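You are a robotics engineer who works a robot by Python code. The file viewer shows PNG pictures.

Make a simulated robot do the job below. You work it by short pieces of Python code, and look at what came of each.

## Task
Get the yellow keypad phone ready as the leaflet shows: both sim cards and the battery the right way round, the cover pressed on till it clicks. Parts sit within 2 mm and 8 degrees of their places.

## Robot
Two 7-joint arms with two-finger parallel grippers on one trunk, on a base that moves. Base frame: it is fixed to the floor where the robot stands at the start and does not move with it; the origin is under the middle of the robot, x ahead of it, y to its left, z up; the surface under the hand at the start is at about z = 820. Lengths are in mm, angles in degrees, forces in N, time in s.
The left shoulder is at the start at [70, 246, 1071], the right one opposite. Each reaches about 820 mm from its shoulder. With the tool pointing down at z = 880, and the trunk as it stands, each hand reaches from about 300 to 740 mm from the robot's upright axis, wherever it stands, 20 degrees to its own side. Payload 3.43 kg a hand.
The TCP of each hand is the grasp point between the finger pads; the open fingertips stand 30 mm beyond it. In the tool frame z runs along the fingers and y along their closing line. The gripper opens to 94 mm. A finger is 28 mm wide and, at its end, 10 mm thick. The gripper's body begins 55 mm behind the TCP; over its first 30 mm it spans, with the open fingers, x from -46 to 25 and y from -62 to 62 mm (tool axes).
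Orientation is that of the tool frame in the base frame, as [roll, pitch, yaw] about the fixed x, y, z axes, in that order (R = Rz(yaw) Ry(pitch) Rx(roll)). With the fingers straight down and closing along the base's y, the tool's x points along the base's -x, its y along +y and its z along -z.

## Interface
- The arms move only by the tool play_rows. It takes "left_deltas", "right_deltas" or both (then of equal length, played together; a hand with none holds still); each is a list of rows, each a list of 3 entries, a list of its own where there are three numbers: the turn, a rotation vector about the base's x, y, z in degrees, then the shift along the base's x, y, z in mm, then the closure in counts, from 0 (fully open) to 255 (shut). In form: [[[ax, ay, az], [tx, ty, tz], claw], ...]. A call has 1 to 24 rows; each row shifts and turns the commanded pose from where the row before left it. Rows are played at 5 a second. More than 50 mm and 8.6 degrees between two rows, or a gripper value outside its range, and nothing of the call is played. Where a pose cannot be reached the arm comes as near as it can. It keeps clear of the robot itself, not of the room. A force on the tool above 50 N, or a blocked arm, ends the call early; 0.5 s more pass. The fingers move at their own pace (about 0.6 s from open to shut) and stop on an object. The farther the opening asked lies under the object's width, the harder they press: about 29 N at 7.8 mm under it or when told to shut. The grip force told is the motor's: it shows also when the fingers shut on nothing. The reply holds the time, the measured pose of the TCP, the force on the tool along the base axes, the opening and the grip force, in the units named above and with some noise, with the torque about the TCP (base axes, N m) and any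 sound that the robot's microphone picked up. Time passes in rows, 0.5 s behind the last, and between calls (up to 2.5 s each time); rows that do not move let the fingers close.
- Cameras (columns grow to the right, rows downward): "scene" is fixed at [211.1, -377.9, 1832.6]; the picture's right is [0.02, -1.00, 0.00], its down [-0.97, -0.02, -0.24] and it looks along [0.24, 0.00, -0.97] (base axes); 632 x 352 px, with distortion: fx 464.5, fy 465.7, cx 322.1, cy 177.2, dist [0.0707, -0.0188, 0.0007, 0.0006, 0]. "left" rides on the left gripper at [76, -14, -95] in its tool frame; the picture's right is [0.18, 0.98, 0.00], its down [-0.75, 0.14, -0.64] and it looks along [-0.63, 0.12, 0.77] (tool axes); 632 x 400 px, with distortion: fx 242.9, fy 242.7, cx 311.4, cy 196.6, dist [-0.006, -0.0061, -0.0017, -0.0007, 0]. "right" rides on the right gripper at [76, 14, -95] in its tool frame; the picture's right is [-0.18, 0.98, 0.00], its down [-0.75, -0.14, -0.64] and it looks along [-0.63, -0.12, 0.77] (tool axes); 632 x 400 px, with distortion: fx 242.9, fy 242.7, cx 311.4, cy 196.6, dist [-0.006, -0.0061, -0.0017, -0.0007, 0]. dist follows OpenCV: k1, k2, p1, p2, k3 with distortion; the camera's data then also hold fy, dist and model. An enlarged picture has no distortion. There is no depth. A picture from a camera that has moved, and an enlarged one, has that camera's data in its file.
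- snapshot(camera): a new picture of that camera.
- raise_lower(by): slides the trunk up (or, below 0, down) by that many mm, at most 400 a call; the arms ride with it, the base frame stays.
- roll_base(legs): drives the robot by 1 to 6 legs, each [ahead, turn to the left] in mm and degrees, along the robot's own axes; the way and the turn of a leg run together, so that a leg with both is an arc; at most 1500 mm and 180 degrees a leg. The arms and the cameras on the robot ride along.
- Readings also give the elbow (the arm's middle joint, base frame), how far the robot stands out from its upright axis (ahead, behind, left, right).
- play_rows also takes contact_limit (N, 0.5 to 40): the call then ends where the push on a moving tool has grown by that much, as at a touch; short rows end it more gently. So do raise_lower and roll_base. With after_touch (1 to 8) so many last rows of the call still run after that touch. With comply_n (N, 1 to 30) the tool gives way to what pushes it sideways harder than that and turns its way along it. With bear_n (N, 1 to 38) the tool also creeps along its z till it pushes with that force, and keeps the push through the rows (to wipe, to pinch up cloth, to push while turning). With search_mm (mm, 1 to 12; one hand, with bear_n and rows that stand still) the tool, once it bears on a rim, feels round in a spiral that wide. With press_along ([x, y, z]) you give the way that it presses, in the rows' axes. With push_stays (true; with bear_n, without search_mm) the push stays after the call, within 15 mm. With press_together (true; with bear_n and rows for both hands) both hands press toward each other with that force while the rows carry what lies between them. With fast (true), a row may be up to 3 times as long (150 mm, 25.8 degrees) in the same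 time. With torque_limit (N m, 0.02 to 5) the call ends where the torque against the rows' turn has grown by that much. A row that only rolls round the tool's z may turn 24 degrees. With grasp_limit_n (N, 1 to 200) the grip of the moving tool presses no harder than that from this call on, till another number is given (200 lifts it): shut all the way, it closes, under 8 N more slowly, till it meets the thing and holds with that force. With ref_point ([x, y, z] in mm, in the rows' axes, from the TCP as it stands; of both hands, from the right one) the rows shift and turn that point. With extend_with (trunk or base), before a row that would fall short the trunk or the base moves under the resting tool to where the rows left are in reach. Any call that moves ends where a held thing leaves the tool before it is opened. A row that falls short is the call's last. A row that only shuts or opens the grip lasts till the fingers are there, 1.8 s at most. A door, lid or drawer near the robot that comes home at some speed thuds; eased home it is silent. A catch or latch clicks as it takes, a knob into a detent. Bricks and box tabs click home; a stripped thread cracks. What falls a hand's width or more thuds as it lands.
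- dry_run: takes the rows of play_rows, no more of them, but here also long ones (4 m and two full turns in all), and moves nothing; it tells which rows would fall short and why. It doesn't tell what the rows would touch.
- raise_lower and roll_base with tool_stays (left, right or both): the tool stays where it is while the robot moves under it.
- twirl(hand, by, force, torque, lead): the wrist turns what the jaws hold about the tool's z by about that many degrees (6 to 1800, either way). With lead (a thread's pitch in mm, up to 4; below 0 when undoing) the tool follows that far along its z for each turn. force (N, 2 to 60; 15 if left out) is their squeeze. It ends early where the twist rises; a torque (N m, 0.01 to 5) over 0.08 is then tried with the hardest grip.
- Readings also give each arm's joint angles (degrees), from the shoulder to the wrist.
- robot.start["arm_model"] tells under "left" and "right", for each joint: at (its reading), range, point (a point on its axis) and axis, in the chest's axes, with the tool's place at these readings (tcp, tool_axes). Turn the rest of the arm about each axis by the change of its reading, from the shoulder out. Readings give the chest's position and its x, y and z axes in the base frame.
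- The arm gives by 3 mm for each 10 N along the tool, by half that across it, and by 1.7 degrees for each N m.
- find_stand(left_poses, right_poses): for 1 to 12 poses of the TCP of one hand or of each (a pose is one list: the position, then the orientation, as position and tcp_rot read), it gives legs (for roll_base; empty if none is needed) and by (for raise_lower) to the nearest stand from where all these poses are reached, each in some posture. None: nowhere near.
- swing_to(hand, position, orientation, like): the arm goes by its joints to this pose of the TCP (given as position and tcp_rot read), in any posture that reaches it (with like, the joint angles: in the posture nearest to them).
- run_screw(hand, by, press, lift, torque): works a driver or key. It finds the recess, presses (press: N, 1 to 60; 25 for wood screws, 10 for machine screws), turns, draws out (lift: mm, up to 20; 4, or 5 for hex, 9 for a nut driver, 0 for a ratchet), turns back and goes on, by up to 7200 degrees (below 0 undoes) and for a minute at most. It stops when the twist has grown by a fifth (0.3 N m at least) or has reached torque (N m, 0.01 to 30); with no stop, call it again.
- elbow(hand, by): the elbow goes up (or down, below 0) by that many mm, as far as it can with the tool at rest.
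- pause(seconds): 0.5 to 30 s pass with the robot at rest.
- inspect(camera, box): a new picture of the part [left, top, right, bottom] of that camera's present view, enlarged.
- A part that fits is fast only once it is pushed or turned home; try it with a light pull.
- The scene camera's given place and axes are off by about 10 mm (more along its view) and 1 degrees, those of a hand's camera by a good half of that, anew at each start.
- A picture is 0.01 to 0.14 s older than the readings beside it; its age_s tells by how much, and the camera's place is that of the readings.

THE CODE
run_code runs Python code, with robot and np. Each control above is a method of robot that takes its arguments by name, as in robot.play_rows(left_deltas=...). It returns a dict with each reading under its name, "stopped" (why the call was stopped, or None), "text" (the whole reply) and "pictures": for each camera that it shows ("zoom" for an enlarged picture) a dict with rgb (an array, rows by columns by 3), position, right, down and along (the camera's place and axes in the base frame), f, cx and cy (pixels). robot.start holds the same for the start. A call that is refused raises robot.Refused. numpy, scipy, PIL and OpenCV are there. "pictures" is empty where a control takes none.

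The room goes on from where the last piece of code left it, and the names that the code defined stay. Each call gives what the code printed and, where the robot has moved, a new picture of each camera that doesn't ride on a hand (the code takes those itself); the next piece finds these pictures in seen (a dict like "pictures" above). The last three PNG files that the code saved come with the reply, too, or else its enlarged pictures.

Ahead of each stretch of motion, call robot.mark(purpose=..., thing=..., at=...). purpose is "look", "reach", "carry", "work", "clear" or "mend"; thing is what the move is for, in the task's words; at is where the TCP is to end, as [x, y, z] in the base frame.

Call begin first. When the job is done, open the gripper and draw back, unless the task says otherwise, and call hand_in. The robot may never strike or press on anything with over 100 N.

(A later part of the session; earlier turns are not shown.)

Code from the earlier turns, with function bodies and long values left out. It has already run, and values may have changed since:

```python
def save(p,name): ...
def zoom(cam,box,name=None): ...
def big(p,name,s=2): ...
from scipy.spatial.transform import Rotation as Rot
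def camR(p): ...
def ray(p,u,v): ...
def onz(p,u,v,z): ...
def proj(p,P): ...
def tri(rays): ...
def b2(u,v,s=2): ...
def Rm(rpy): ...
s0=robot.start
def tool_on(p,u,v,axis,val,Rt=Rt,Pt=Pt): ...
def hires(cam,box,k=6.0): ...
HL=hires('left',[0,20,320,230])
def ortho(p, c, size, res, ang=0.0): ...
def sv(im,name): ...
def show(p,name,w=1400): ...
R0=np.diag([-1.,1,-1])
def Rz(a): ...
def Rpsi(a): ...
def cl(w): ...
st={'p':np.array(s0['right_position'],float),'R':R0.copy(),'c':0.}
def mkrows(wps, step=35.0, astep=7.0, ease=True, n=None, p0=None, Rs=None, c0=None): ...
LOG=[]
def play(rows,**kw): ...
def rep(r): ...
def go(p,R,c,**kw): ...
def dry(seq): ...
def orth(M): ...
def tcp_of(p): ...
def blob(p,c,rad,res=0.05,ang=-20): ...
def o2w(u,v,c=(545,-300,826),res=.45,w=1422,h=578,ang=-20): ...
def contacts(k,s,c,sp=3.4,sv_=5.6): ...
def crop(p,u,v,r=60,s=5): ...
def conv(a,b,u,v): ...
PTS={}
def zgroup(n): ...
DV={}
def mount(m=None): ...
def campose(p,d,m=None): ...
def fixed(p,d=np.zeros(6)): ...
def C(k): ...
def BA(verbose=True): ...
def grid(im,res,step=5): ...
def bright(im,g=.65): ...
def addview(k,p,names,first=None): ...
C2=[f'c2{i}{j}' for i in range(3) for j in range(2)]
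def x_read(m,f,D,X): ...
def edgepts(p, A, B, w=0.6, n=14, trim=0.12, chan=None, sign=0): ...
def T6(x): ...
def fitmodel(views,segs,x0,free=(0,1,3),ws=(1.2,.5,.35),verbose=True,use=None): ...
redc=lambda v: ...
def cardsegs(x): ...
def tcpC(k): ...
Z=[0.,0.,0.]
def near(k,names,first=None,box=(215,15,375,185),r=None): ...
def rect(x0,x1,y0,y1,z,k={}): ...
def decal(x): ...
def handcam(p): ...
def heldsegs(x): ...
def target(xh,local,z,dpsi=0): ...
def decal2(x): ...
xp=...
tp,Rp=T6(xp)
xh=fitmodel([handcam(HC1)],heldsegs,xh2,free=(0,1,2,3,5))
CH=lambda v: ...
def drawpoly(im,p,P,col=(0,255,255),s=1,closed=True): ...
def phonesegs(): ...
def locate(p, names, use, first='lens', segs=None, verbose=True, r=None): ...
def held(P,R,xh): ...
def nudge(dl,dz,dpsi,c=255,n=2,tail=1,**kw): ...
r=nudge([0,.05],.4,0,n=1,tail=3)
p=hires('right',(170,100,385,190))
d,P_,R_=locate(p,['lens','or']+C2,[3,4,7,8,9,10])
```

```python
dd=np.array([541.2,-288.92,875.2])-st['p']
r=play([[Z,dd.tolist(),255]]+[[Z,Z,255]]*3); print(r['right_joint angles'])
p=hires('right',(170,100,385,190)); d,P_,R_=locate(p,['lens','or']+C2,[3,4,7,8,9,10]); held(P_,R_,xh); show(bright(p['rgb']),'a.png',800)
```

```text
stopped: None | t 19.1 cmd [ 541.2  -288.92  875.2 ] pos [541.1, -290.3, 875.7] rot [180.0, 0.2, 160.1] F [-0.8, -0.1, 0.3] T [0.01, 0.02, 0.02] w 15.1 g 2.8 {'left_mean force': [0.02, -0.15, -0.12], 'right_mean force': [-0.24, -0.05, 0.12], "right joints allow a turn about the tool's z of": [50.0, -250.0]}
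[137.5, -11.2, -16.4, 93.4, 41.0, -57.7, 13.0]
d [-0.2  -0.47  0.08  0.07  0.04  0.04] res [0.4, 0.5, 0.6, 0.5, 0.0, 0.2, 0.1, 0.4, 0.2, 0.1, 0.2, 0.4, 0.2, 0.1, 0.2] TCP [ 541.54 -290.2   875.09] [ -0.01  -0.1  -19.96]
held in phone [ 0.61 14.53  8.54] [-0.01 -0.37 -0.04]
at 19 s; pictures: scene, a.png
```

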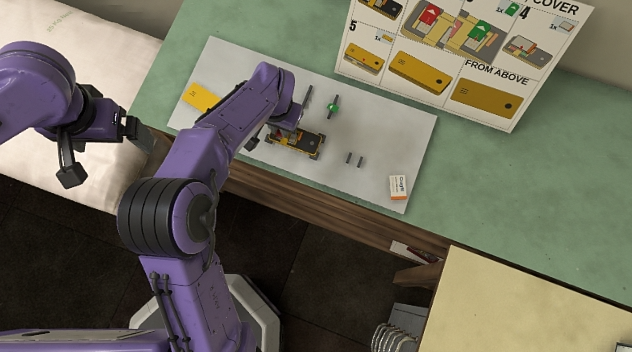

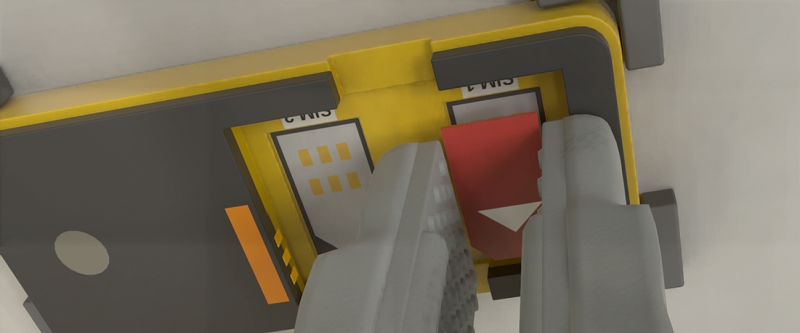

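```python
AM=s0['arm_model']['right']
def FK(q):
    R=np.eye(3); t=np.zeros(3); ax=[];pt=[]
    for i in range(7):
        a=np.array(AM['axis'][i]); a/=np.linalg.norm(a); p=np.array(AM['point'][i]); ax.append(R@a); pt.append(R@p+t)
        Ri=Rot.from_rotvec(a*(q[i]-AM['at'][i]),degrees=True).as_matrix(); t=R@(p-Ri@p)+t; R=R@Ri
    P=R@np.array(AM['tcp'])+t
    J=np.array([np.r_[np.cross(a,P-p)*np.pi/180,a] for a,p in zip(ax,pt)]).T
    return P+np.array(s0['chest position']),R@np.array(AM['tool_axes']).T,J
q=r['right_joint angles']; P,R,J=FK(q); print(P); print(J)
cmd=np.array([[541.04,-288.99,877.5,0,0,-19.7],[541.04,-288.99,877.5,0,0,-19.7],[540.81,-288.75,876,0,0,-20.1],[541.25,-288.55,875.2,0,0,-20.1],[541.43,-289.09,875.2,0,0,-20.1],[541.35,-289.6,875.2,0,0,-20.1],[541.25,-289.16,876.2,0,0,-20.1],[541.26,-289.11,876.6,0,0,-20.1],[541.2,-288.92,875.2,0,0,-20.1]])
act=np.array([[541.24,-289.63,877.27,-.01,-.05,-19.36],[541.34,-289.75,877.18,.02,-.07,-19.47],[540.68,-289.72,877.14,-.01,-.04,-19.96],[540.99,-288.87,875.73,.01,-.07,-19.95],[541.17,-288.96,875.59,.01,-.06,-19.95],[541.28,-290.01,875.45,.03,-.05,-19.96],[541.28,-290.05,875.42,.02,-.05,-19.94],[541.41,-290.12,876.27,.02,-.07,-19.94],[541.54,-290.2,875.09,-.01,-.1,-19.96]])
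Ji=np.linalg.inv(J[:,[0,1,3,4,5,6]])
with np.printoptions(precision=3):
    print(np.c_[(cmd-cmd[3])@Ji.T,(act-cmd[3])@Ji.T][:,[0,6,1,7,2,8,3,9,4,10,5,11]])
for s_,r_ in LOG[5:]: print(r_['chest position'],r_['robot x, y, heading'],r_['right_elbow'],r_['left_position'],r_['right_joint angles'])
```

```text
[ 540.38 -290.49  875.85]
[[ 3.41 -0.51 -0.12 -6.88  0.95  2.85  0.  ]
 [ 0.   -3.03  8.2  -0.91  2.33 -0.34 -0.  ]
 [ 8.21 -0.55 -2.09 -4.35  0.    0.01  0.  ]
 [ 0.    0.74  0.66  0.08  0.7  -0.1   0.  ]
 [-1.   -0.    0.19  0.94 -0.29 -0.86 -0.  ]
 [ 0.   -0.68  0.72 -0.33 -0.65 -0.5  -1.  ]]
[[ 0.314  0.28   0.069  0.186  0.055  0.029 -0.117 -0.234 -0.266 -0.157 -0.256 -0.645]
 [ 0.314  0.264  0.069  0.229  0.055  0.014 -0.117 -0.231 -0.266 -0.133 -0.256 -0.573]
 [ 0.162  0.339  0.011  0.171  0.12   0.173 -0.032 -0.225 -0.046 -0.083 -0.003 -0.124]
 [ 0.     0.136  0.     0.037  0.     0.13   0.    -0.028  0.     0.075  0.    -0.237]
 [-0.026  0.088  0.112  0.067 -0.064  0.068 -0.111 -0.054 -0.002  0.06   0.018 -0.212]
 [-0.015  0.049  0.204  0.285 -0.055 -0.001 -0.203 -0.244  0.026  0.082 -0.001 -0.215]
 [ 0.123  0.045  0.114  0.287 -0.012 -0.001 -0.135 -0.258 -0.111  0.09   0.07  -0.231]
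 [ 0.171  0.141  0.105  0.303 -0.012 -0.018 -0.133 -0.287 -0.168 -0.006  0.104 -0.169]
 [ 0.007 -0.009  0.067  0.302  0.004 -0.03  -0.067 -0.298  0.02   0.194 -0.012 -0.238]]
[-0.1, -1.3, 1071.2] [-0.4, -3.7, 0.2] [280.4, -196.9, 1263.5] [420.0, -53.8, 1137.7] [137.8, -11.3, -16.4, 93.4, 41.0, -58.0, 12.7]
[0.0, -1.2, 1071.2] [-0.4, -3.7, 0.2] [280.4, -196.9, 1263.5] [420.1, -53.7, 1137.6] [137.8, -11.2, -16.4, 93.4, 40.9, -57.9, 12.7]
[-0.1, -1.2, 1071.2] [-0.4, -3.7, 0.2] [280.4, -196.9, 1263.5] [420.0, -53.7, 1137.7] [137.8, -11.3, -16.4, 93.6, 41.1, -57.8, 13.1]
[-0.1, -1.2, 1071.2] [-0.4, -3.7, 0.2] [282.9, -196.1, 1263.1] [420.1, -53.8, 1137.6] [137.7, -11.4, -16.3, 93.5, 41.1, -57.7, 13.1]
[0.0, -1.2, 1071.2] [-0.4, -3.7, 0.2] [282.9, -196.1, 1263.1] [420.1, -53.8, 1137.6] [137.6, -11.4, -16.4, 93.5, 41.1, -57.7, 13.1]
[0.0, -1.3, 1071.2] [-0.4, -3.7, 0.2] [281.7, -196.1, 1262.5] [420.1, -53.8, 1137.6] [137.6, -11.2, -16.4, 93.4, 41.0, -57.7, 13.0]
[0.0, -1.2, 1071.2] [-0.4, -3.7, 0.2] [281.7, -196.1, 1262.5] [420.1, -53.8, 1137.6] [137.6, -11.2, -16.4, 93.4, 41.0, -57.7, 13.0]
[0.0, -1.2, 1071.2] [-0.4, -3.7, 0.2] [285.2, -198.8, 1262.1] [420.1, -53.8, 1137.6] [137.7, -11.2, -16.4, 93.4, 41.0, -57.8, 13.1]
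[-0.1, -1.2, 1071.2] [-0.4, -3.7, 0.2] [285.5, -196.0, 1261.4] [420.0, -53.8, 1137.7] [137.5, -11.2, -16.4, 93.4, 41.0, -57.7, 13.0]
at 19 s; pictures: none, as the robot has not moved
```

```python
r=play([[Z,[-.35,.3,0.],255]]+[[Z,Z,255]]*3); print(r['right_joint angles'])
p=hires('right',(170,100,385,190)); d,P_,R_=locate(p,['lens','or']+C2,[3,4,7,8,9,10]); held(P_,R_,xh); show(bright(p['rgb']),'a.png',800)
```

```text
stopped: None | t 20.0 cmd [ 540.85 -288.62  875.2 ] pos [539.2, -289.4, 874.6] rot [180.0, 0.2, 160.1] F [0.2, 1.1, 0.2] T [0.01, -0.03, 0.02] w 15.1 g 2.8 {'left_mean force': [-0.03, 0.04, -0.21], 'right_mean force': [-0.03, -0.15, 0.06], "right joints allow a turn about the tool's z of": [50.0, -250.0]}
[137.6, -11.3, -16.3, 93.6, 41.0, -57.5, 13.0]
d [-0.61  0.14 -0.55  0.06  0.03  0.01] res [0.4, 0.5, 0.5, 0.6, 0.1, 0.2, 0.0, 0.5, 0.1, 0.1, 0.3, 0.4, 0.4, 3.4, 0.2] TCP [ 540.67 -289.29  874.8 ] [ -0.02  -0.12 -19.96]
held in phone [-0.5  15.07  8.25] [-0.02 -0.39 -0.04]
at 20 s; pictures: scene, a.png
```

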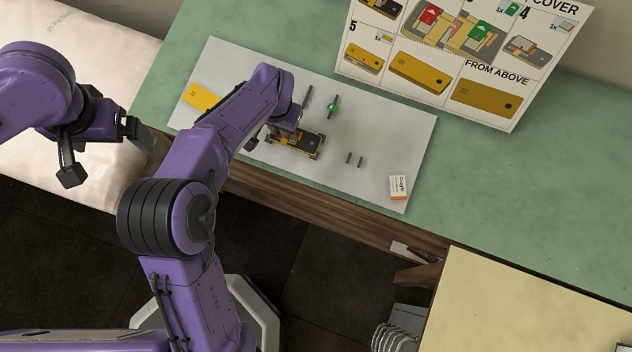

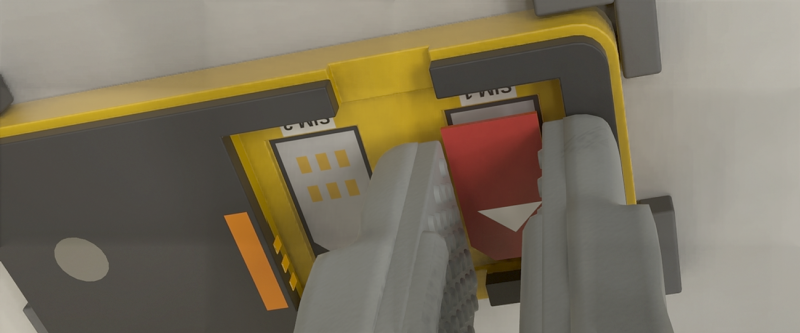

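```python
r=robot.pause(seconds=1.0); rep(r)
p=hires('right',(170,100,385,190)); d,P_,R_=locate(p,['lens','or']+C2,[3,4,7,8,10]); held(P_,R_,xh)
cw=P_+R_@R0@xh[:3]
def leftview(box=(110,75,200,135)):
    pl=hires('left',box)
    for k_ in ('position','right','down','along'): pl[k_]=HL[k_]
    return fixed(pl,DV['L'])
pl=leftview(); print(np.mean([Rp.T@(blob(pl,PTS[n],3.2)[2]-PTS[n]) for n in C2],0))
c=tp+Rp@[0,15.01,0]; c[2]=cw[2]
ims=[grid(bright(ortho(q,c,(30,34),.05,xp[3])[0]),.05,2.5) for q in (fixed(p,d),pl)]
sv(np.hstack(ims),'a.png')
```

```text
stopped: None | t 21.0 cmd [ 540.85 -288.62  875.2 ] pos [539.2, -289.4, 874.7] rot [180.0, 0.2, 160.1] F [0.2, -0.6, 0.5] T [0.0, 0.01, 0.0] w 15.1 g 3.4 {'left_mean force': [-0.14, -0.28, 0.08], 'right_mean force': [0.13, 0.02, -0.03]}
d [-0.53  0.13 -0.49  0.08  0.03  0.02] res [0.4, 0.5, 0.6, 0.4, 0.1, 0.2, 0.1, 0.5, 0.1, 0.1, 0.2, 0.4, 0.3, 0.3] TCP [ 540.63 -289.3   874.85] [ -0.01  -0.11 -19.96]
held in phone [-0.54 15.06  8.29] [-0.01 -0.38 -0.04]
[ 0.03 -0.08 -0.  ]
at 21 s; pictures: scene, a.png
```

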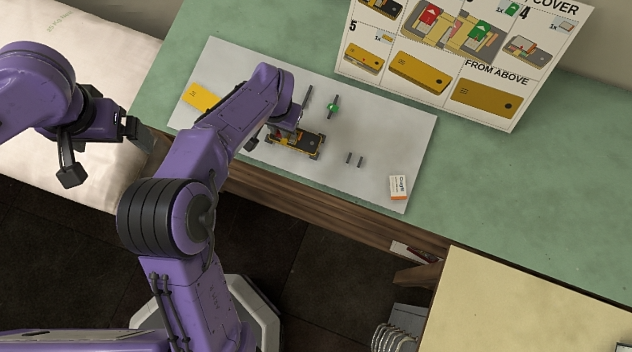

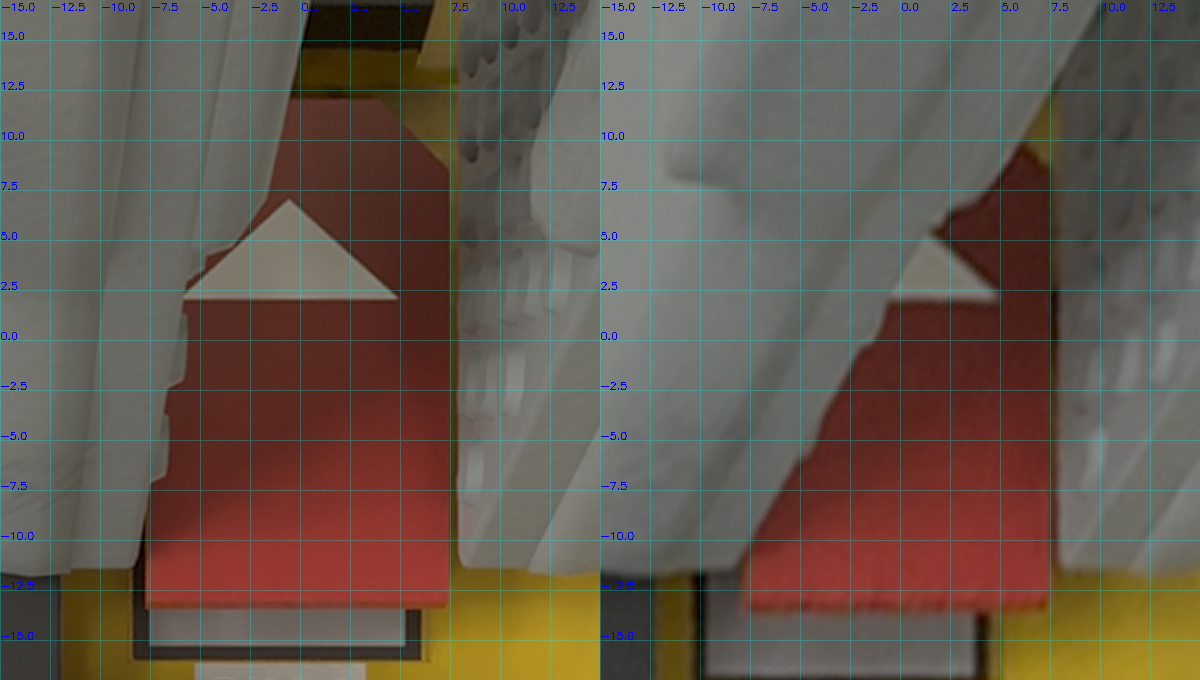

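```python
r=play([[(Rp@[0,-1.05,0]).tolist(),[0,0,.6],255]]+[[Z,Z,255]]*3); print(r['right_joint angles'])
p=hires('right',(170,100,385,190)); d,P_,R_=locate(p,['lens','or']+C2,[3,4,7,8,10]); held(P_,R_,xh); show(bright(p['rgb']),'a.png',800)
```

```text
stopped: None | t 21.9 cmd [ 540.85 -288.62  875.8 ] pos [539.9, -288.2, 875.8] rot [-180.0, 1.2, 160.1] F [0.1, 0.0, 1.1] T [0.03, -0.02, -0.02] w 15.1 g 3.6 {'left_mean force': [-0.22, -0.06, -0.01], 'right_mean force': [-0.05, 0.06, 0.18], "right joints allow a turn about the tool's z of": [40.0, -250.0]}
[138.1, -11.8, -16.3, 94.4, 40.9, -56.0, 12.4]
d [-0.47 -1.13  0.36  0.09  0.02  0.05] res [0.7, 0.4, 0.7, 0.5, 0.2, 0.5, 0.1, 0.5, 0.1, 0.1, 0.3, 0.4, 0.3, 0.2] TCP [ 541.21 -289.11  875.49] [ -0.19  -1.19 -19.96]
held in phone [ 0.48 15.34  8.88] [-0.19 -1.46 -0.04]
at 22 s; pictures: scene, a.png
```

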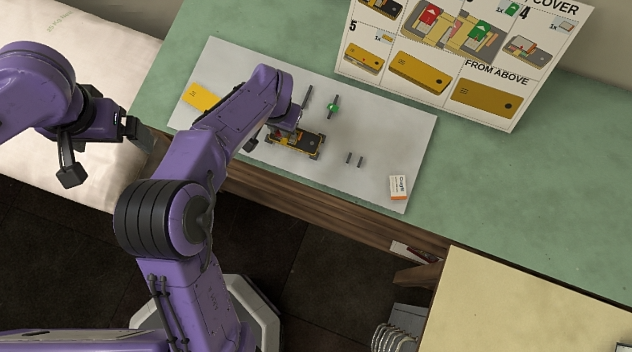

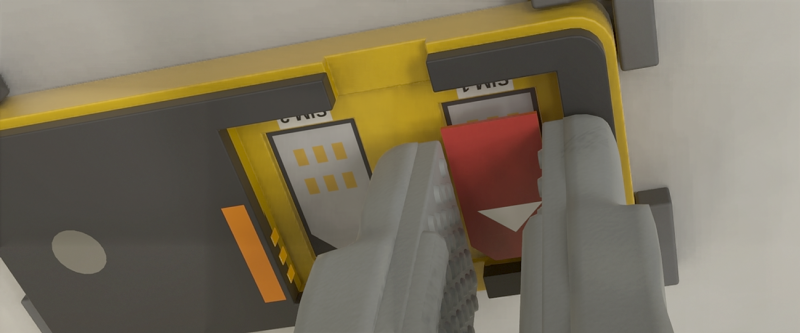

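```python
r=play([[Z,[-.42,-.05,0.],255]]+[[Z,Z,255]]*3); print(r['right_joint angles'])
p=hires('right',(170,100,385,190)); d,P_,R_=locate(p,['lens','or']+C2,[3,4,7,8,10]); held(P_,R_,xh); show(bright(p['rgb']),'a.png',800)
```

```text
stopped: None | t 22.8 cmd [ 540.43 -288.67  875.8 ] pos [540.0, -288.1, 875.9] rot [-180.0, 1.2, 160.1] F [-0.4, -0.4, -0.9] T [0.02, 0.04, -0.01] w 15.1 g 3.3 {'left_mean force': [-0.31, 0.11, 0.18], 'right_mean force': [-0.01, 0.15, 0.21], "right joints allow a turn about the tool's z of": [40.0, -250.0]}
[138.1, -11.8, -16.3, 94.4, 40.9, -56.0, 12.4]
d [-0.42 -1.22  0.43  0.09  0.01  0.05] res [0.7, 0.4, 0.7, 0.4, 0.5, 0.5, 0.2, 0.7, 0.1, 0.1, 0.3, 0.4, 0.3, 0.2] TCP [ 541.26 -289.11  875.57] [ -0.19  -1.2  -19.97]
held in phone [ 0.54 15.36  8.96] [-0.19 -1.47 -0.05]
at 23 s; pictures: scene, a.png
```

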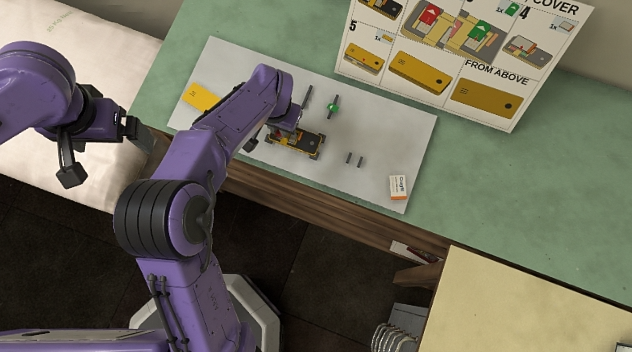

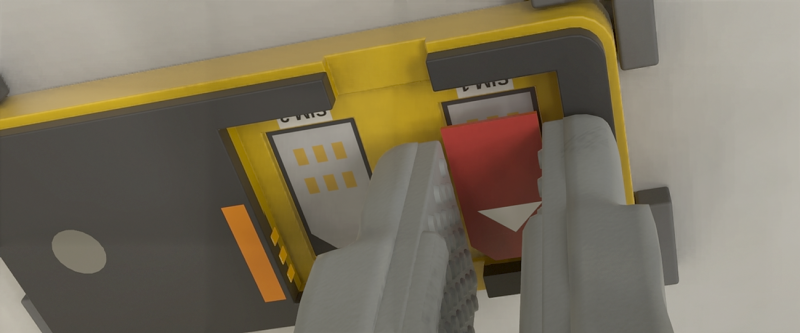

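```python
r=play([[Z,[-.2,0,0.],255]]+[[Z,Z,255]]*3); print(r['right_joint angles'])
p=hires('right',(170,100,385,190)); d,P_,R_=locate(p,['lens','or']+C2,[3,4,7,8,10]); held(P_,R_,xh); show(bright(p['rgb']),'a.png',800)
```

```text
stopped: None | t 23.7 cmd [ 540.23 -288.67  875.8 ] pos [540.0, -288.2, 875.9] rot [-180.0, 1.2, 160.1] F [-0.5, 0.5, -0.8] T [0.02, 0.03, 0.02] w 15.1 g 3.1 {'left_mean force': [-0.17, 0.19, -0.19], 'right_mean force': [0.22, 0.45, 0.05], "right joints allow a turn about the tool's z of": [40.0, -250.0]}
[138.1, -11.7, -16.3, 94.4, 40.9, -56.0, 12.4]
d [-0.41 -1.25  0.33  0.09  0.01  0.04] res [0.7, 0.5, 0.6, 0.4, 0.3, 0.5, 0.1, 0.5, 0.2, 0.1, 0.3, 0.4, 0.3, 0.2] TCP [ 541.28 -289.14  875.57] [ -0.18  -1.21 -19.98]
held in phone [ 0.57 15.34  8.95] [-0.18 -1.48 -0.06]
at 24 s; pictures: scene, a.png
```

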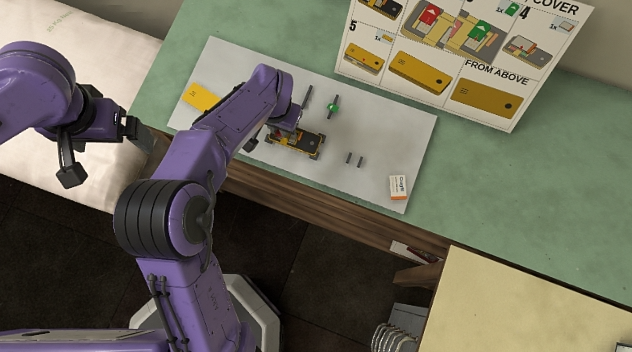

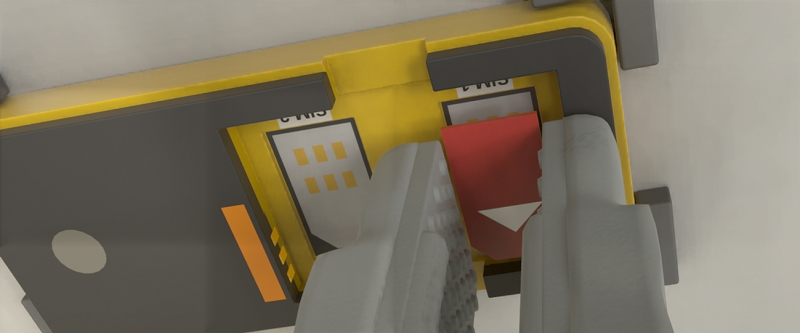

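```python
r=play([[Z,[-.2,0,0.],255]]+[[Z,Z,255]]*3); print(r['right_joint angles'])
p=hires('right',(170,100,385,190)); d,P_,R_=locate(p,['lens','or']+C2,[3,4,7,8,10]); held(P_,R_,xh); show(bright(p['rgb']),'a.png',800)
```

```text
stopped: None | t 24.6 cmd [ 540.03 -288.67  875.8 ] pos [539.8, -289.3, 876.9] rot [-180.0, 1.2, 160.1] F [0.0, -0.6, 0.1] T [-0.01, -0.01, 0.02] w 15.1 g 3.4 {'left_mean force': [0.32, -0.07, -0.2], 'right_mean force': [0.27, -0.07, 0.12], "right joints allow a turn about the tool's z of": [40.0, -250.0]}
[138.4, -11.8, -16.3, 94.7, 40.9, -56.0, 12.3]
d [-1.33  0.43  0.44  0.08 -0.01 -0.01] res [0.7, 0.5, 0.3, 0.5, 0.3, 0.2, 0.3, 0.5, 0.0, 0.2, 0.3, 0.4, 0.4, 0.3] TCP [ 540.38 -289.22  876.44] [ -0.16  -1.2  -19.98]
held in phone [-0.26 14.97  9.82] [-0.16 -1.47 -0.06]
at 25 s; pictures: scene, a.png
```

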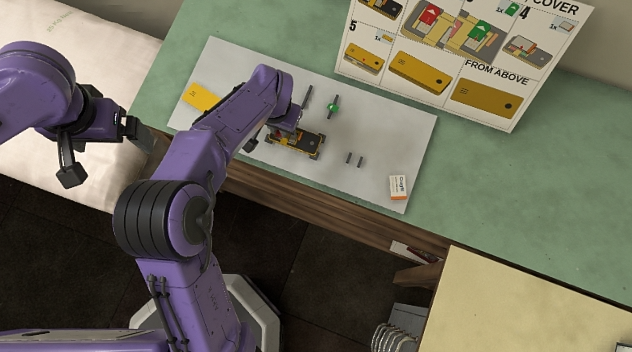

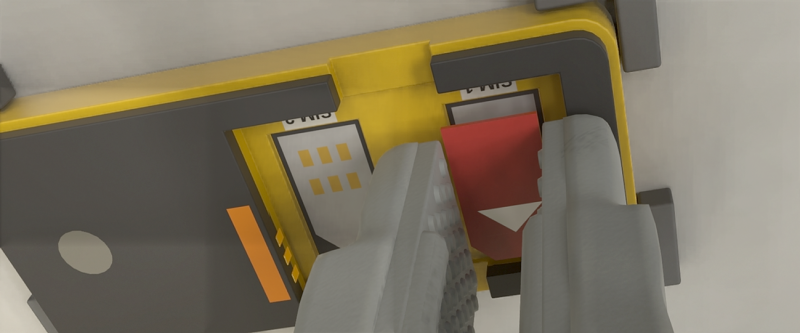

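```python
robot.mark(purpose='clear',thing='red sim card',at=st['p'].tolist())
c=cl(24)
r=play([[Z,Z,c]]*2)
p=hires('right',(170,100,385,190)); d,P_,R_=locate(p,['lens','or','c210','c220','c221'],[4,7]); HR5=p; d5=d
big(dict(rgb=bright(p['rgb'][:,600:1200])),'a.png')
pl=leftview()
c=tp+Rp@[0,15.01,.8]
ims=[grid(bright(ortho(q,c,(30,34),.05,xp[3])[0]),.05,2.5) for q in (fixed(p,d),pl)]
sv(np.hstack(ims),'b.png')
```

```text
stopped: None | t 25.4 cmd [ 540.03 -288.67  875.8 ] pos [539.9, -289.4, 876.8] rot [-180.0, 1.2, 160.1] F [-0.1, 0.6, 1.0] T [0.0, 0.01, 0.02] w 23.7 g 0.1 {'left_mean force': [-0.34, -0.11, -0.1], 'right_mean force': [-0.06, 0.1, -0.01], "right joints allow a turn about the tool's z of": [40.0, -250.0]}
d [-1.24  0.44  0.36  0.04  0.02 -0.05] res [0.7, 0.2, 0.5, 0.6, 0.6, 0.3, 0.2] TCP [ 540.55 -289.31  876.15] [ -0.2   -1.17 -20.  ]
at 25 s; pictures: scene, a.png, b.png
```

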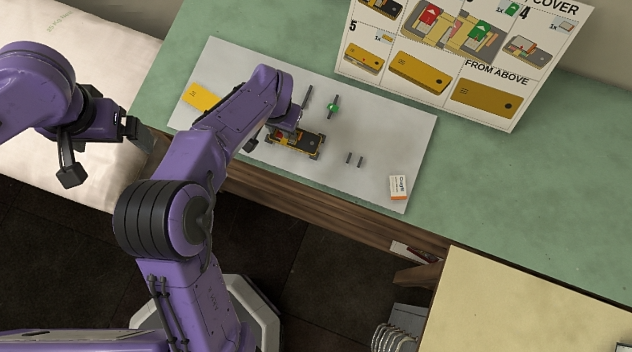

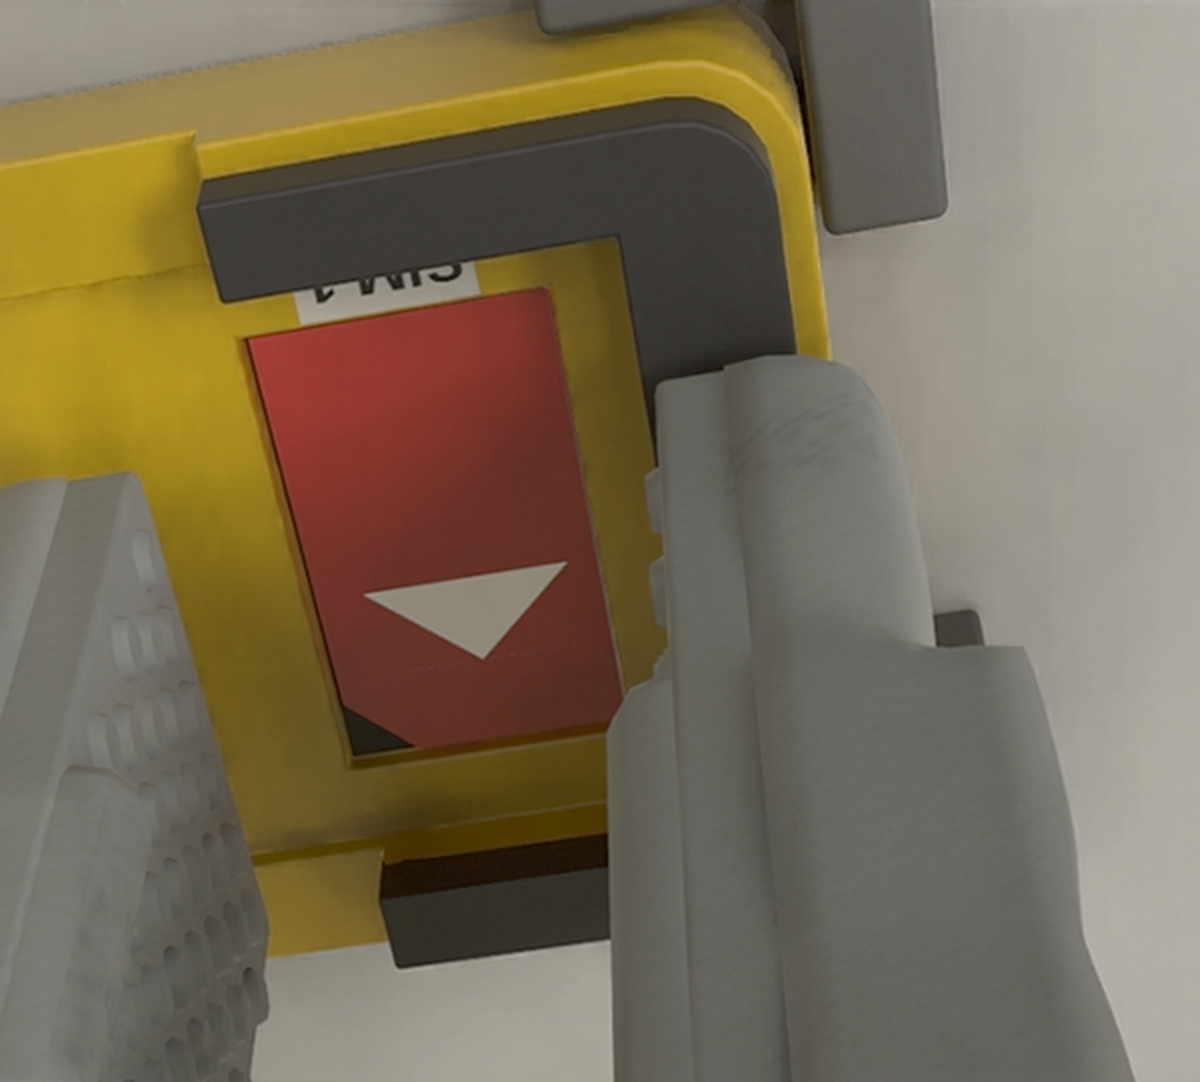

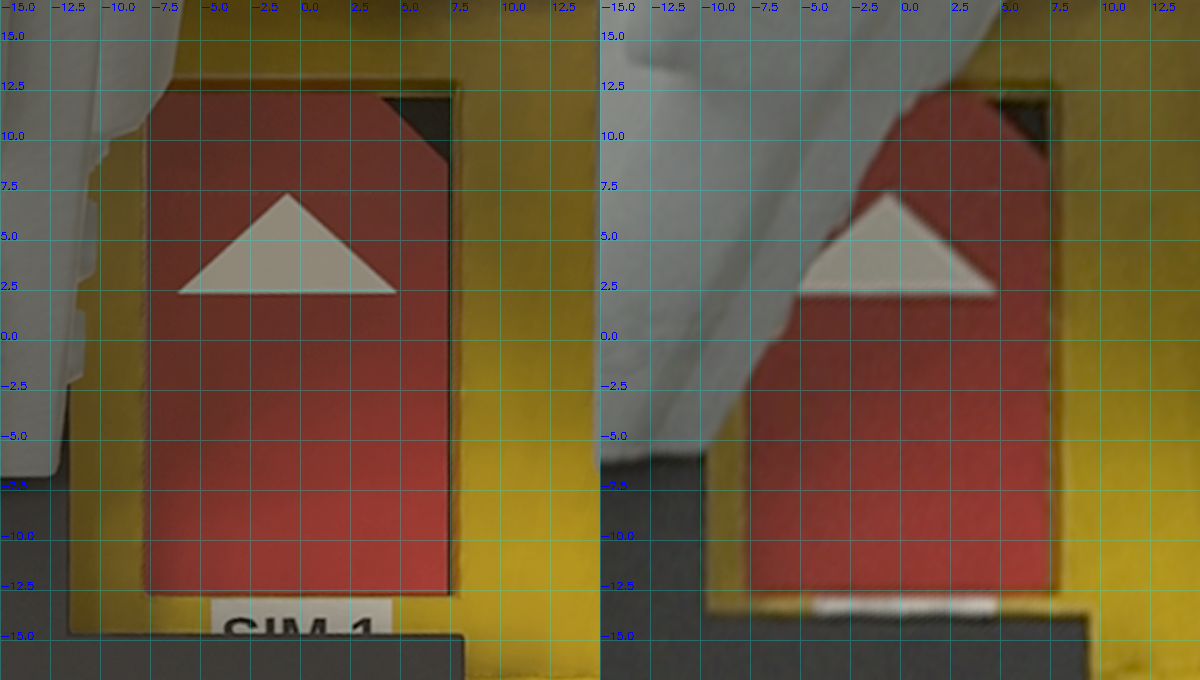

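```python
xg=fitmodel([C('R1'),C('S'),C('L'),C('R0')],cardsegs,list(PTS['gt']-Rz(63)@[4.1,.45,.1])+[63,0,0,.4],free=(0,1,3),ws=(.8,.5))
def rimsegs(x):
    a,b,z,A,B1,B2=x[6:12]; k=dict(n=8)
    return [((-a,b-1,z),(-a,9,z),k),((-a,-9,z),(-a,-b+1,z),k),((a,b,z),(-a,b,z),k),((-a,-b,z),(a,-b,z),k)]
ims=[grid(bright(ortho(C(k),tp+Rp@[0,-21,7.35],(128,58),.09,xp[3])[0],.5),.09,5) for k in ('R1','S')]
sv(ims[0],'a.png'); sv(ims[1],'b.png')
Pg=np.r_[xg[:2],0]+Rz(xg[3])@[1.0,0,0]; Pg[2]=xg[2]+30+8
print(Pg)
robot.mark(purpose='reach',thing='green sim card',at=[Pg[0],Pg[1],xg[2]+29.2])
w1=st['p']+.15*(Pg-st['p'])+[0,0,16]; w2=st['p']+.75*(Pg-st['p'])+[0,0,20]
r=play(mkrows([(w1,Rpsi(-9),cl(24)),(w2,Rpsi(45),cl(24)),(Pg,Rpsi(xg[3]),cl(24))],astep=7.5))
HR6=hires('right',(260,100,360,175)); big(dict(rgb=bright(HR6['rgb'])),'c.png')
```

```text
fit [ 598.59 -404.04  840.61   62.91    0.      0.      0.4 ] [(0, 0, 0.28, 0.16), (0, 1, 0.24, 0.09), (0, 2, 0.4, 0.04), (0, 3, 0.3, 1.03), (0, 4, 0.27, 0.07), (1, 0, 0.21, 0.48), (1, 1, 0.04, 0.03), (1, 2, -0.01, 0.02), (1, 3, 0.38, 0.47), (1, 4, 0.23, 0.42), (2, 0, 0.03, 0.11), (2, 1, 0.37, 0.67), (2, 2, 1.73, 0.07), (2, 3, 0.19, 0.03), (2, 4, 0.96, 0.03), (3, 0, 0.48, 0.16), (3, 1, 0.29, 0.06), (3, 2, 0.2, 0.05), (3, 3, 0.39, 0.56), (3, 4, -0.31, 0.41)]
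[ 599.04 -403.15  878.61]
stopped: None | t 29.1 cmd [ 599.04 -403.15  878.61] pos [596.3, -404.0, 877.7] rot [180.0, 0.0, -117.0] F [0.7, 0.1, -0.5] T [0.0, 0.0, 0.0] w 23.7 g 0.1 {"right joints allow a turn about the tool's z of": [250.0, -140.0]}
at 29 s; pictures: scene, a.png, b.png, c.png
```

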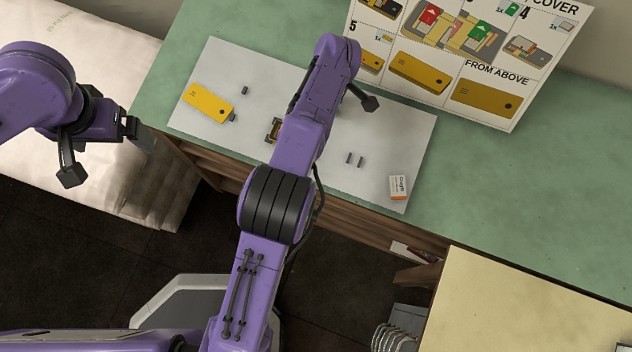

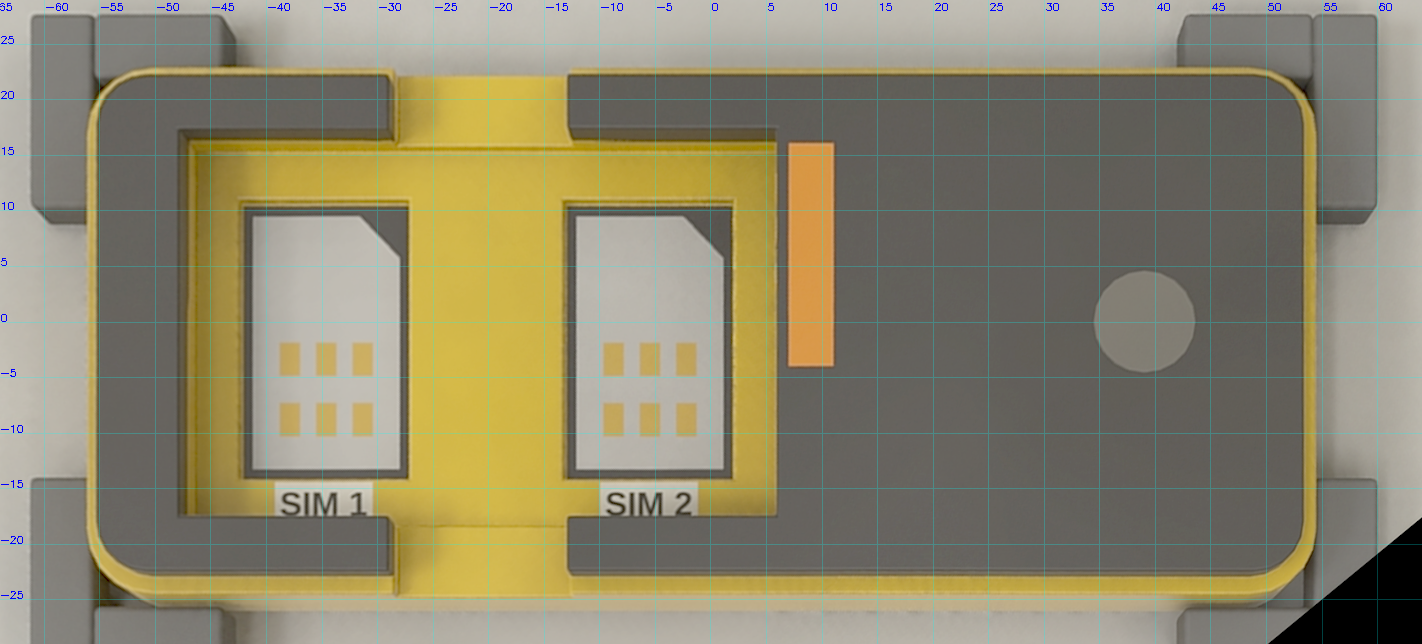

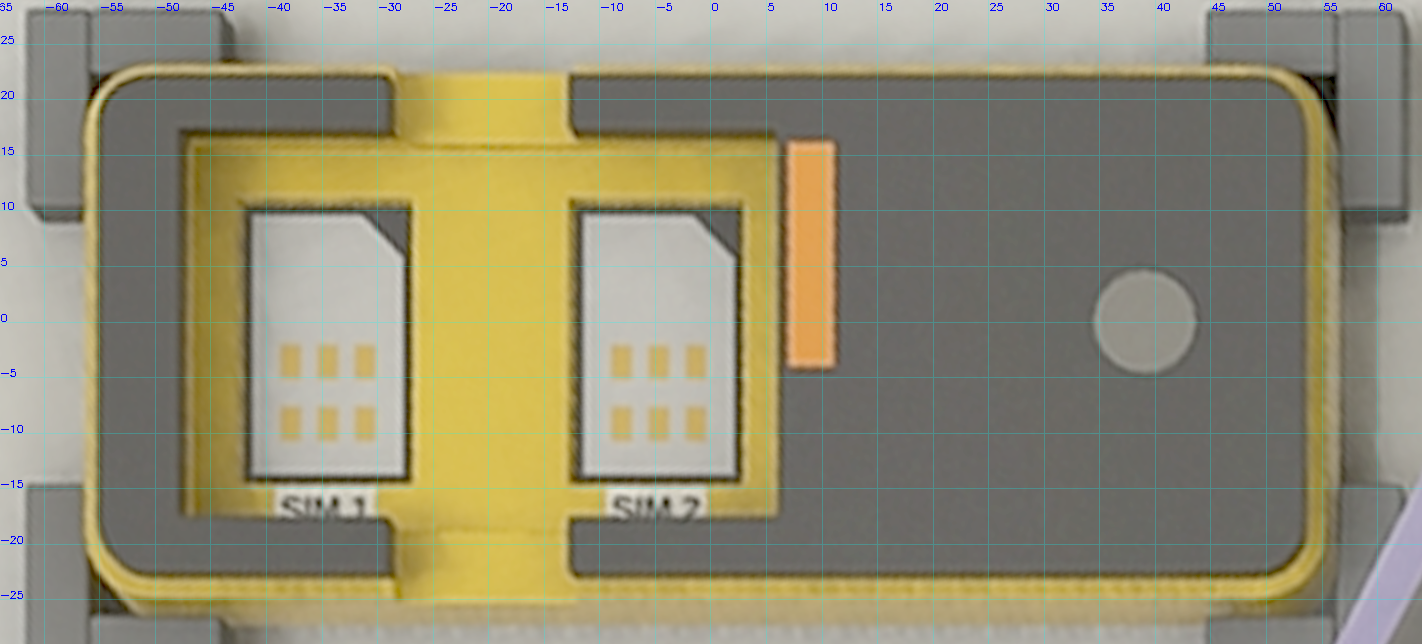

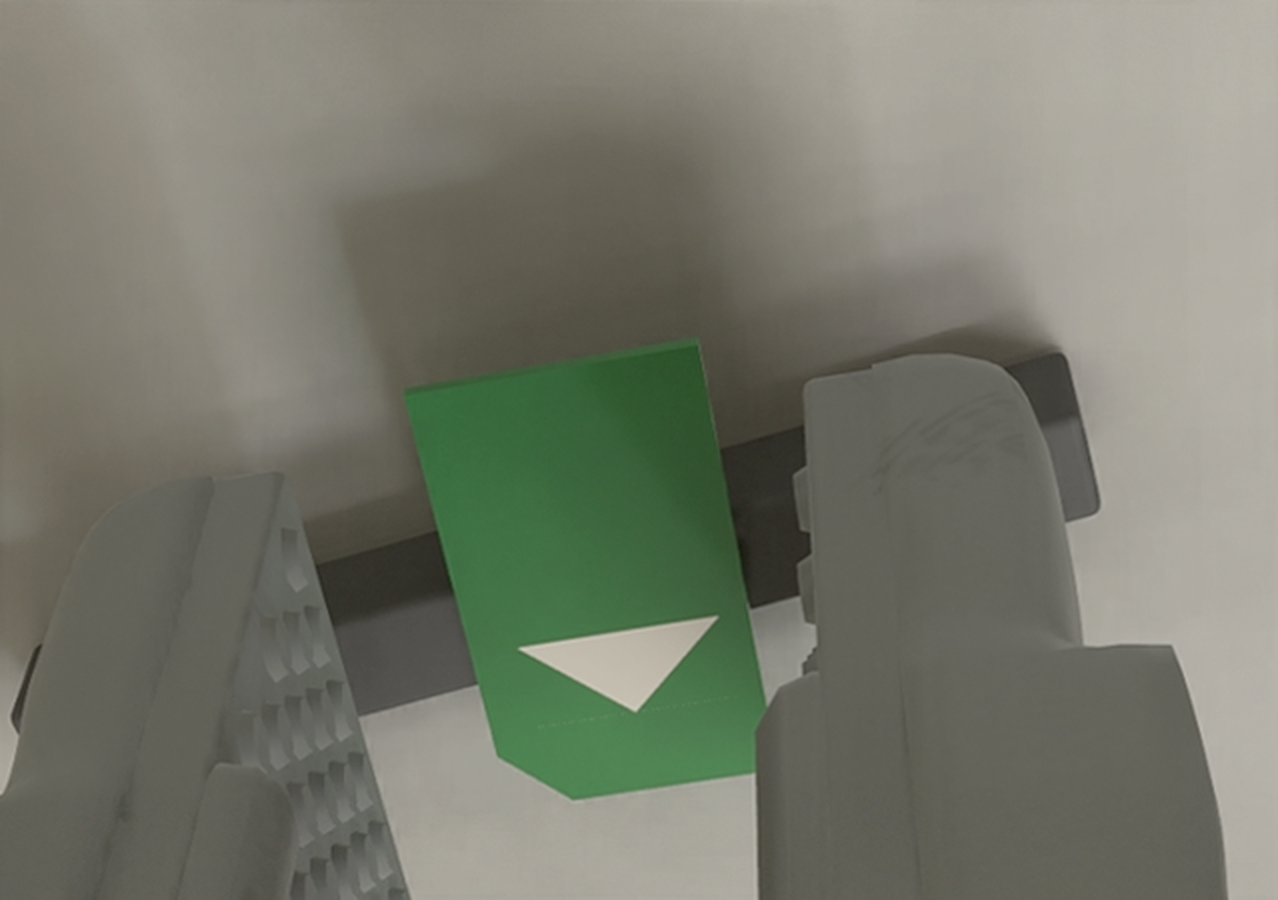

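```python
print(r['right_joint angles'],r['right_elbow'],r['chest position'])
P_,R_=tcp_of(HR6); print(P_)
hc=handcam(HR6); a=onz(hc,*b2(625,660),-37); b=blob(hc,a,9); print(b)
x=fitmodel([hc],cardsegs,list(b[2]-[4.1,.45,0])+[0,0,0,.85],free=(0,1,2,3))
sv(np.zeros((8,8,3),np.uint8),'a.png')
```

```text
[127.9, 14.6, -8.4, 68.1, 16.4, -68.5, -59.6] [305.3, -323.5, 1219.9] [-0.8, -0.8, 1069.5]
[ 597.41 -404.63  878.34]
(array([311.11, 329.2 ]), np.float64(27.3325), array([  3.34,   0.52, -37.  ]))
fit [  0.14  -0.16 -38.56   0.67   0.     0.     0.85] [(0, 0, 0.7, 0.35), (0, 1, -0.14, 0.02), (0, 2, -0.53, 0.22), (0, 3, 1.17, 0.66), (0, 4, -0.45, 1.25)]
at 29 s; pictures: a.png
```

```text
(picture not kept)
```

```python
c=cl(24); h=Rz(63)@[1.6,0,0]
rows=[[[0,0,.3],[h[0]*.6,h[1]*.6,-4],c],[Z,[h[0]*.4,h[1]*.4,-2.5],c],[Z,[0,0,-1],c]]+[[Z,[0,0,-.5],c]]*7
r=play(rows,contact_limit=2.0)
p=hires('right',(260,100,360,175)); big(dict(rgb=bright(p['rgb'])),'a.png')
hc=handcam(p); x=fitmodel([hc],cardsegs,[-1.8,0,-29.3,0,0,0,.85],free=(0,1,2,3),ws=(2,.6,.35))
```

```text
stopped: stopped in row 10 (right hand): the force on the tool changed by as much as was asked; the commanded pose now lies on the row's line, as far along as the tool got | t 31.7 cmd [ 599.77 -401.72  867.61] pos [598.6, -402.6, 869.7] rot [180.0, 0.0, -117.0] F [0.5, -0.4, 0.4] T [0.01, 0.02, 0.04] w 23.6 g 0.0 {"right joints allow a turn about the tool's z of": [250.0, -140.0], 'stopped in row 10 (right hand)': "the force on the tool changed by as much as was asked; the commanded pose now lies on the row's line, as far along as the tool got"}
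fit [ -2.81   0.37 -28.83   0.07   0.     0.     0.85] [(0, 0, 0.18, 0.12), (0, 1, -0.18, 0.06), (0, 2, -0.09, 0.09), (0, 3, 0.59, 0.94), (0, 4, -3.97, 1.81)]
at 32 s; pictures: scene, a.png
```

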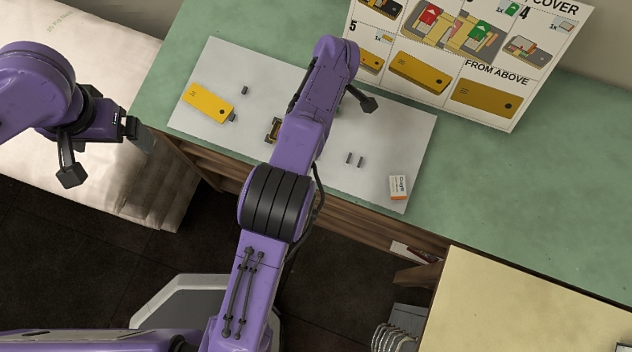

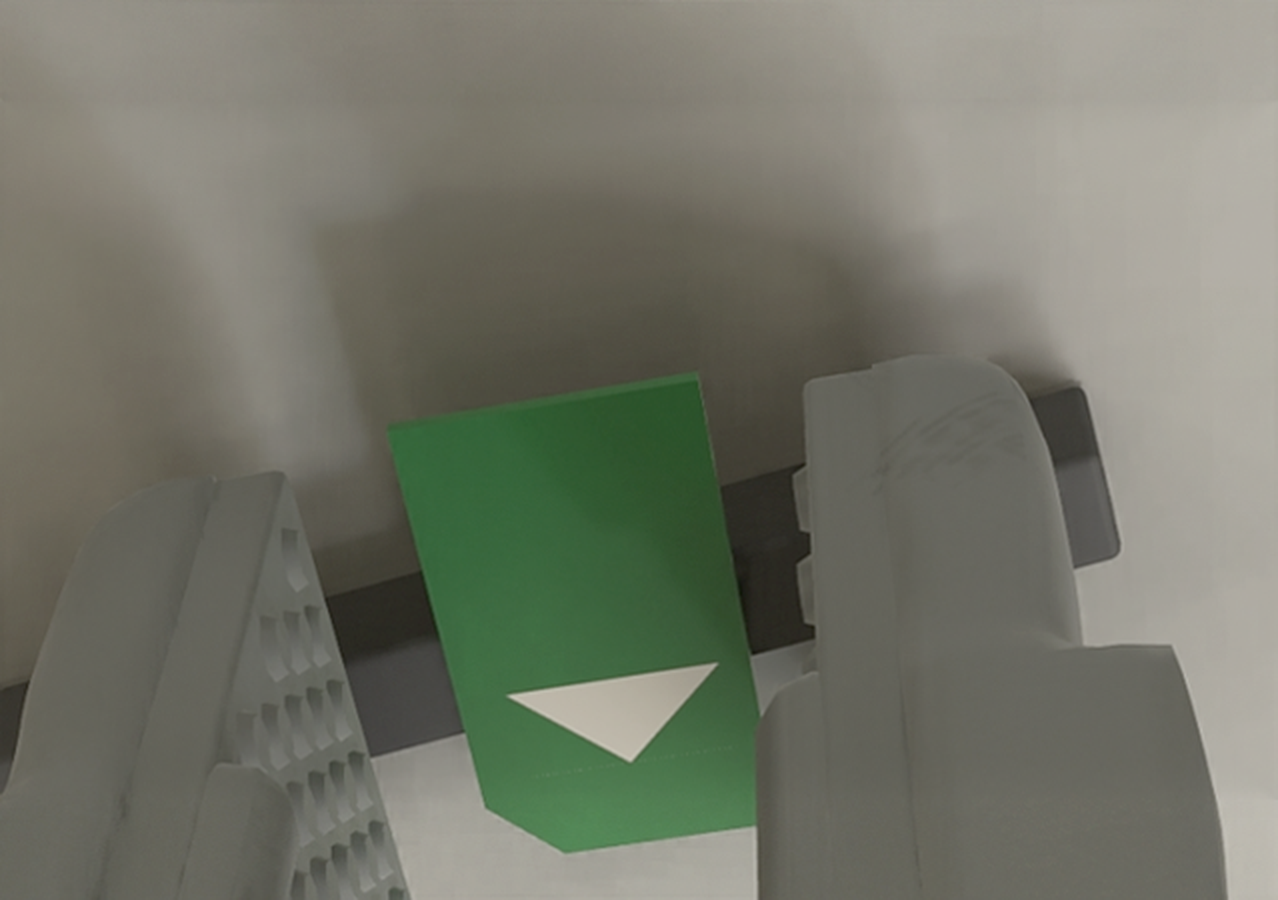

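```python
st['p'][2]=869.6
r=play([[Z,[0,0,-.9],c],[Z,Z,c],[Z,Z,255]],grasp_limit_n=4)
p=hires('right',(260,105,360,175)); big(dict(rgb=bright(p['rgb'])),'a.png')
```

```text
stopped: None | t 33.6 cmd [ 599.77 -401.72  868.7 ] pos [598.5, -402.3, 869.7] rot [-179.9, 0.1, -116.6] F [0.3, 0.1, 2.8] T [-0.02, 0.02, 0.02] w 14.9 g 3.1 {'left_mean force': [0.23, -0.09, -0.17], 'right_mean force': [0.1, 0.17, 2.56], "right joints allow a turn about the tool's z of": [250.0, -140.0]}
at 34 s; pictures: scene, a.png
```

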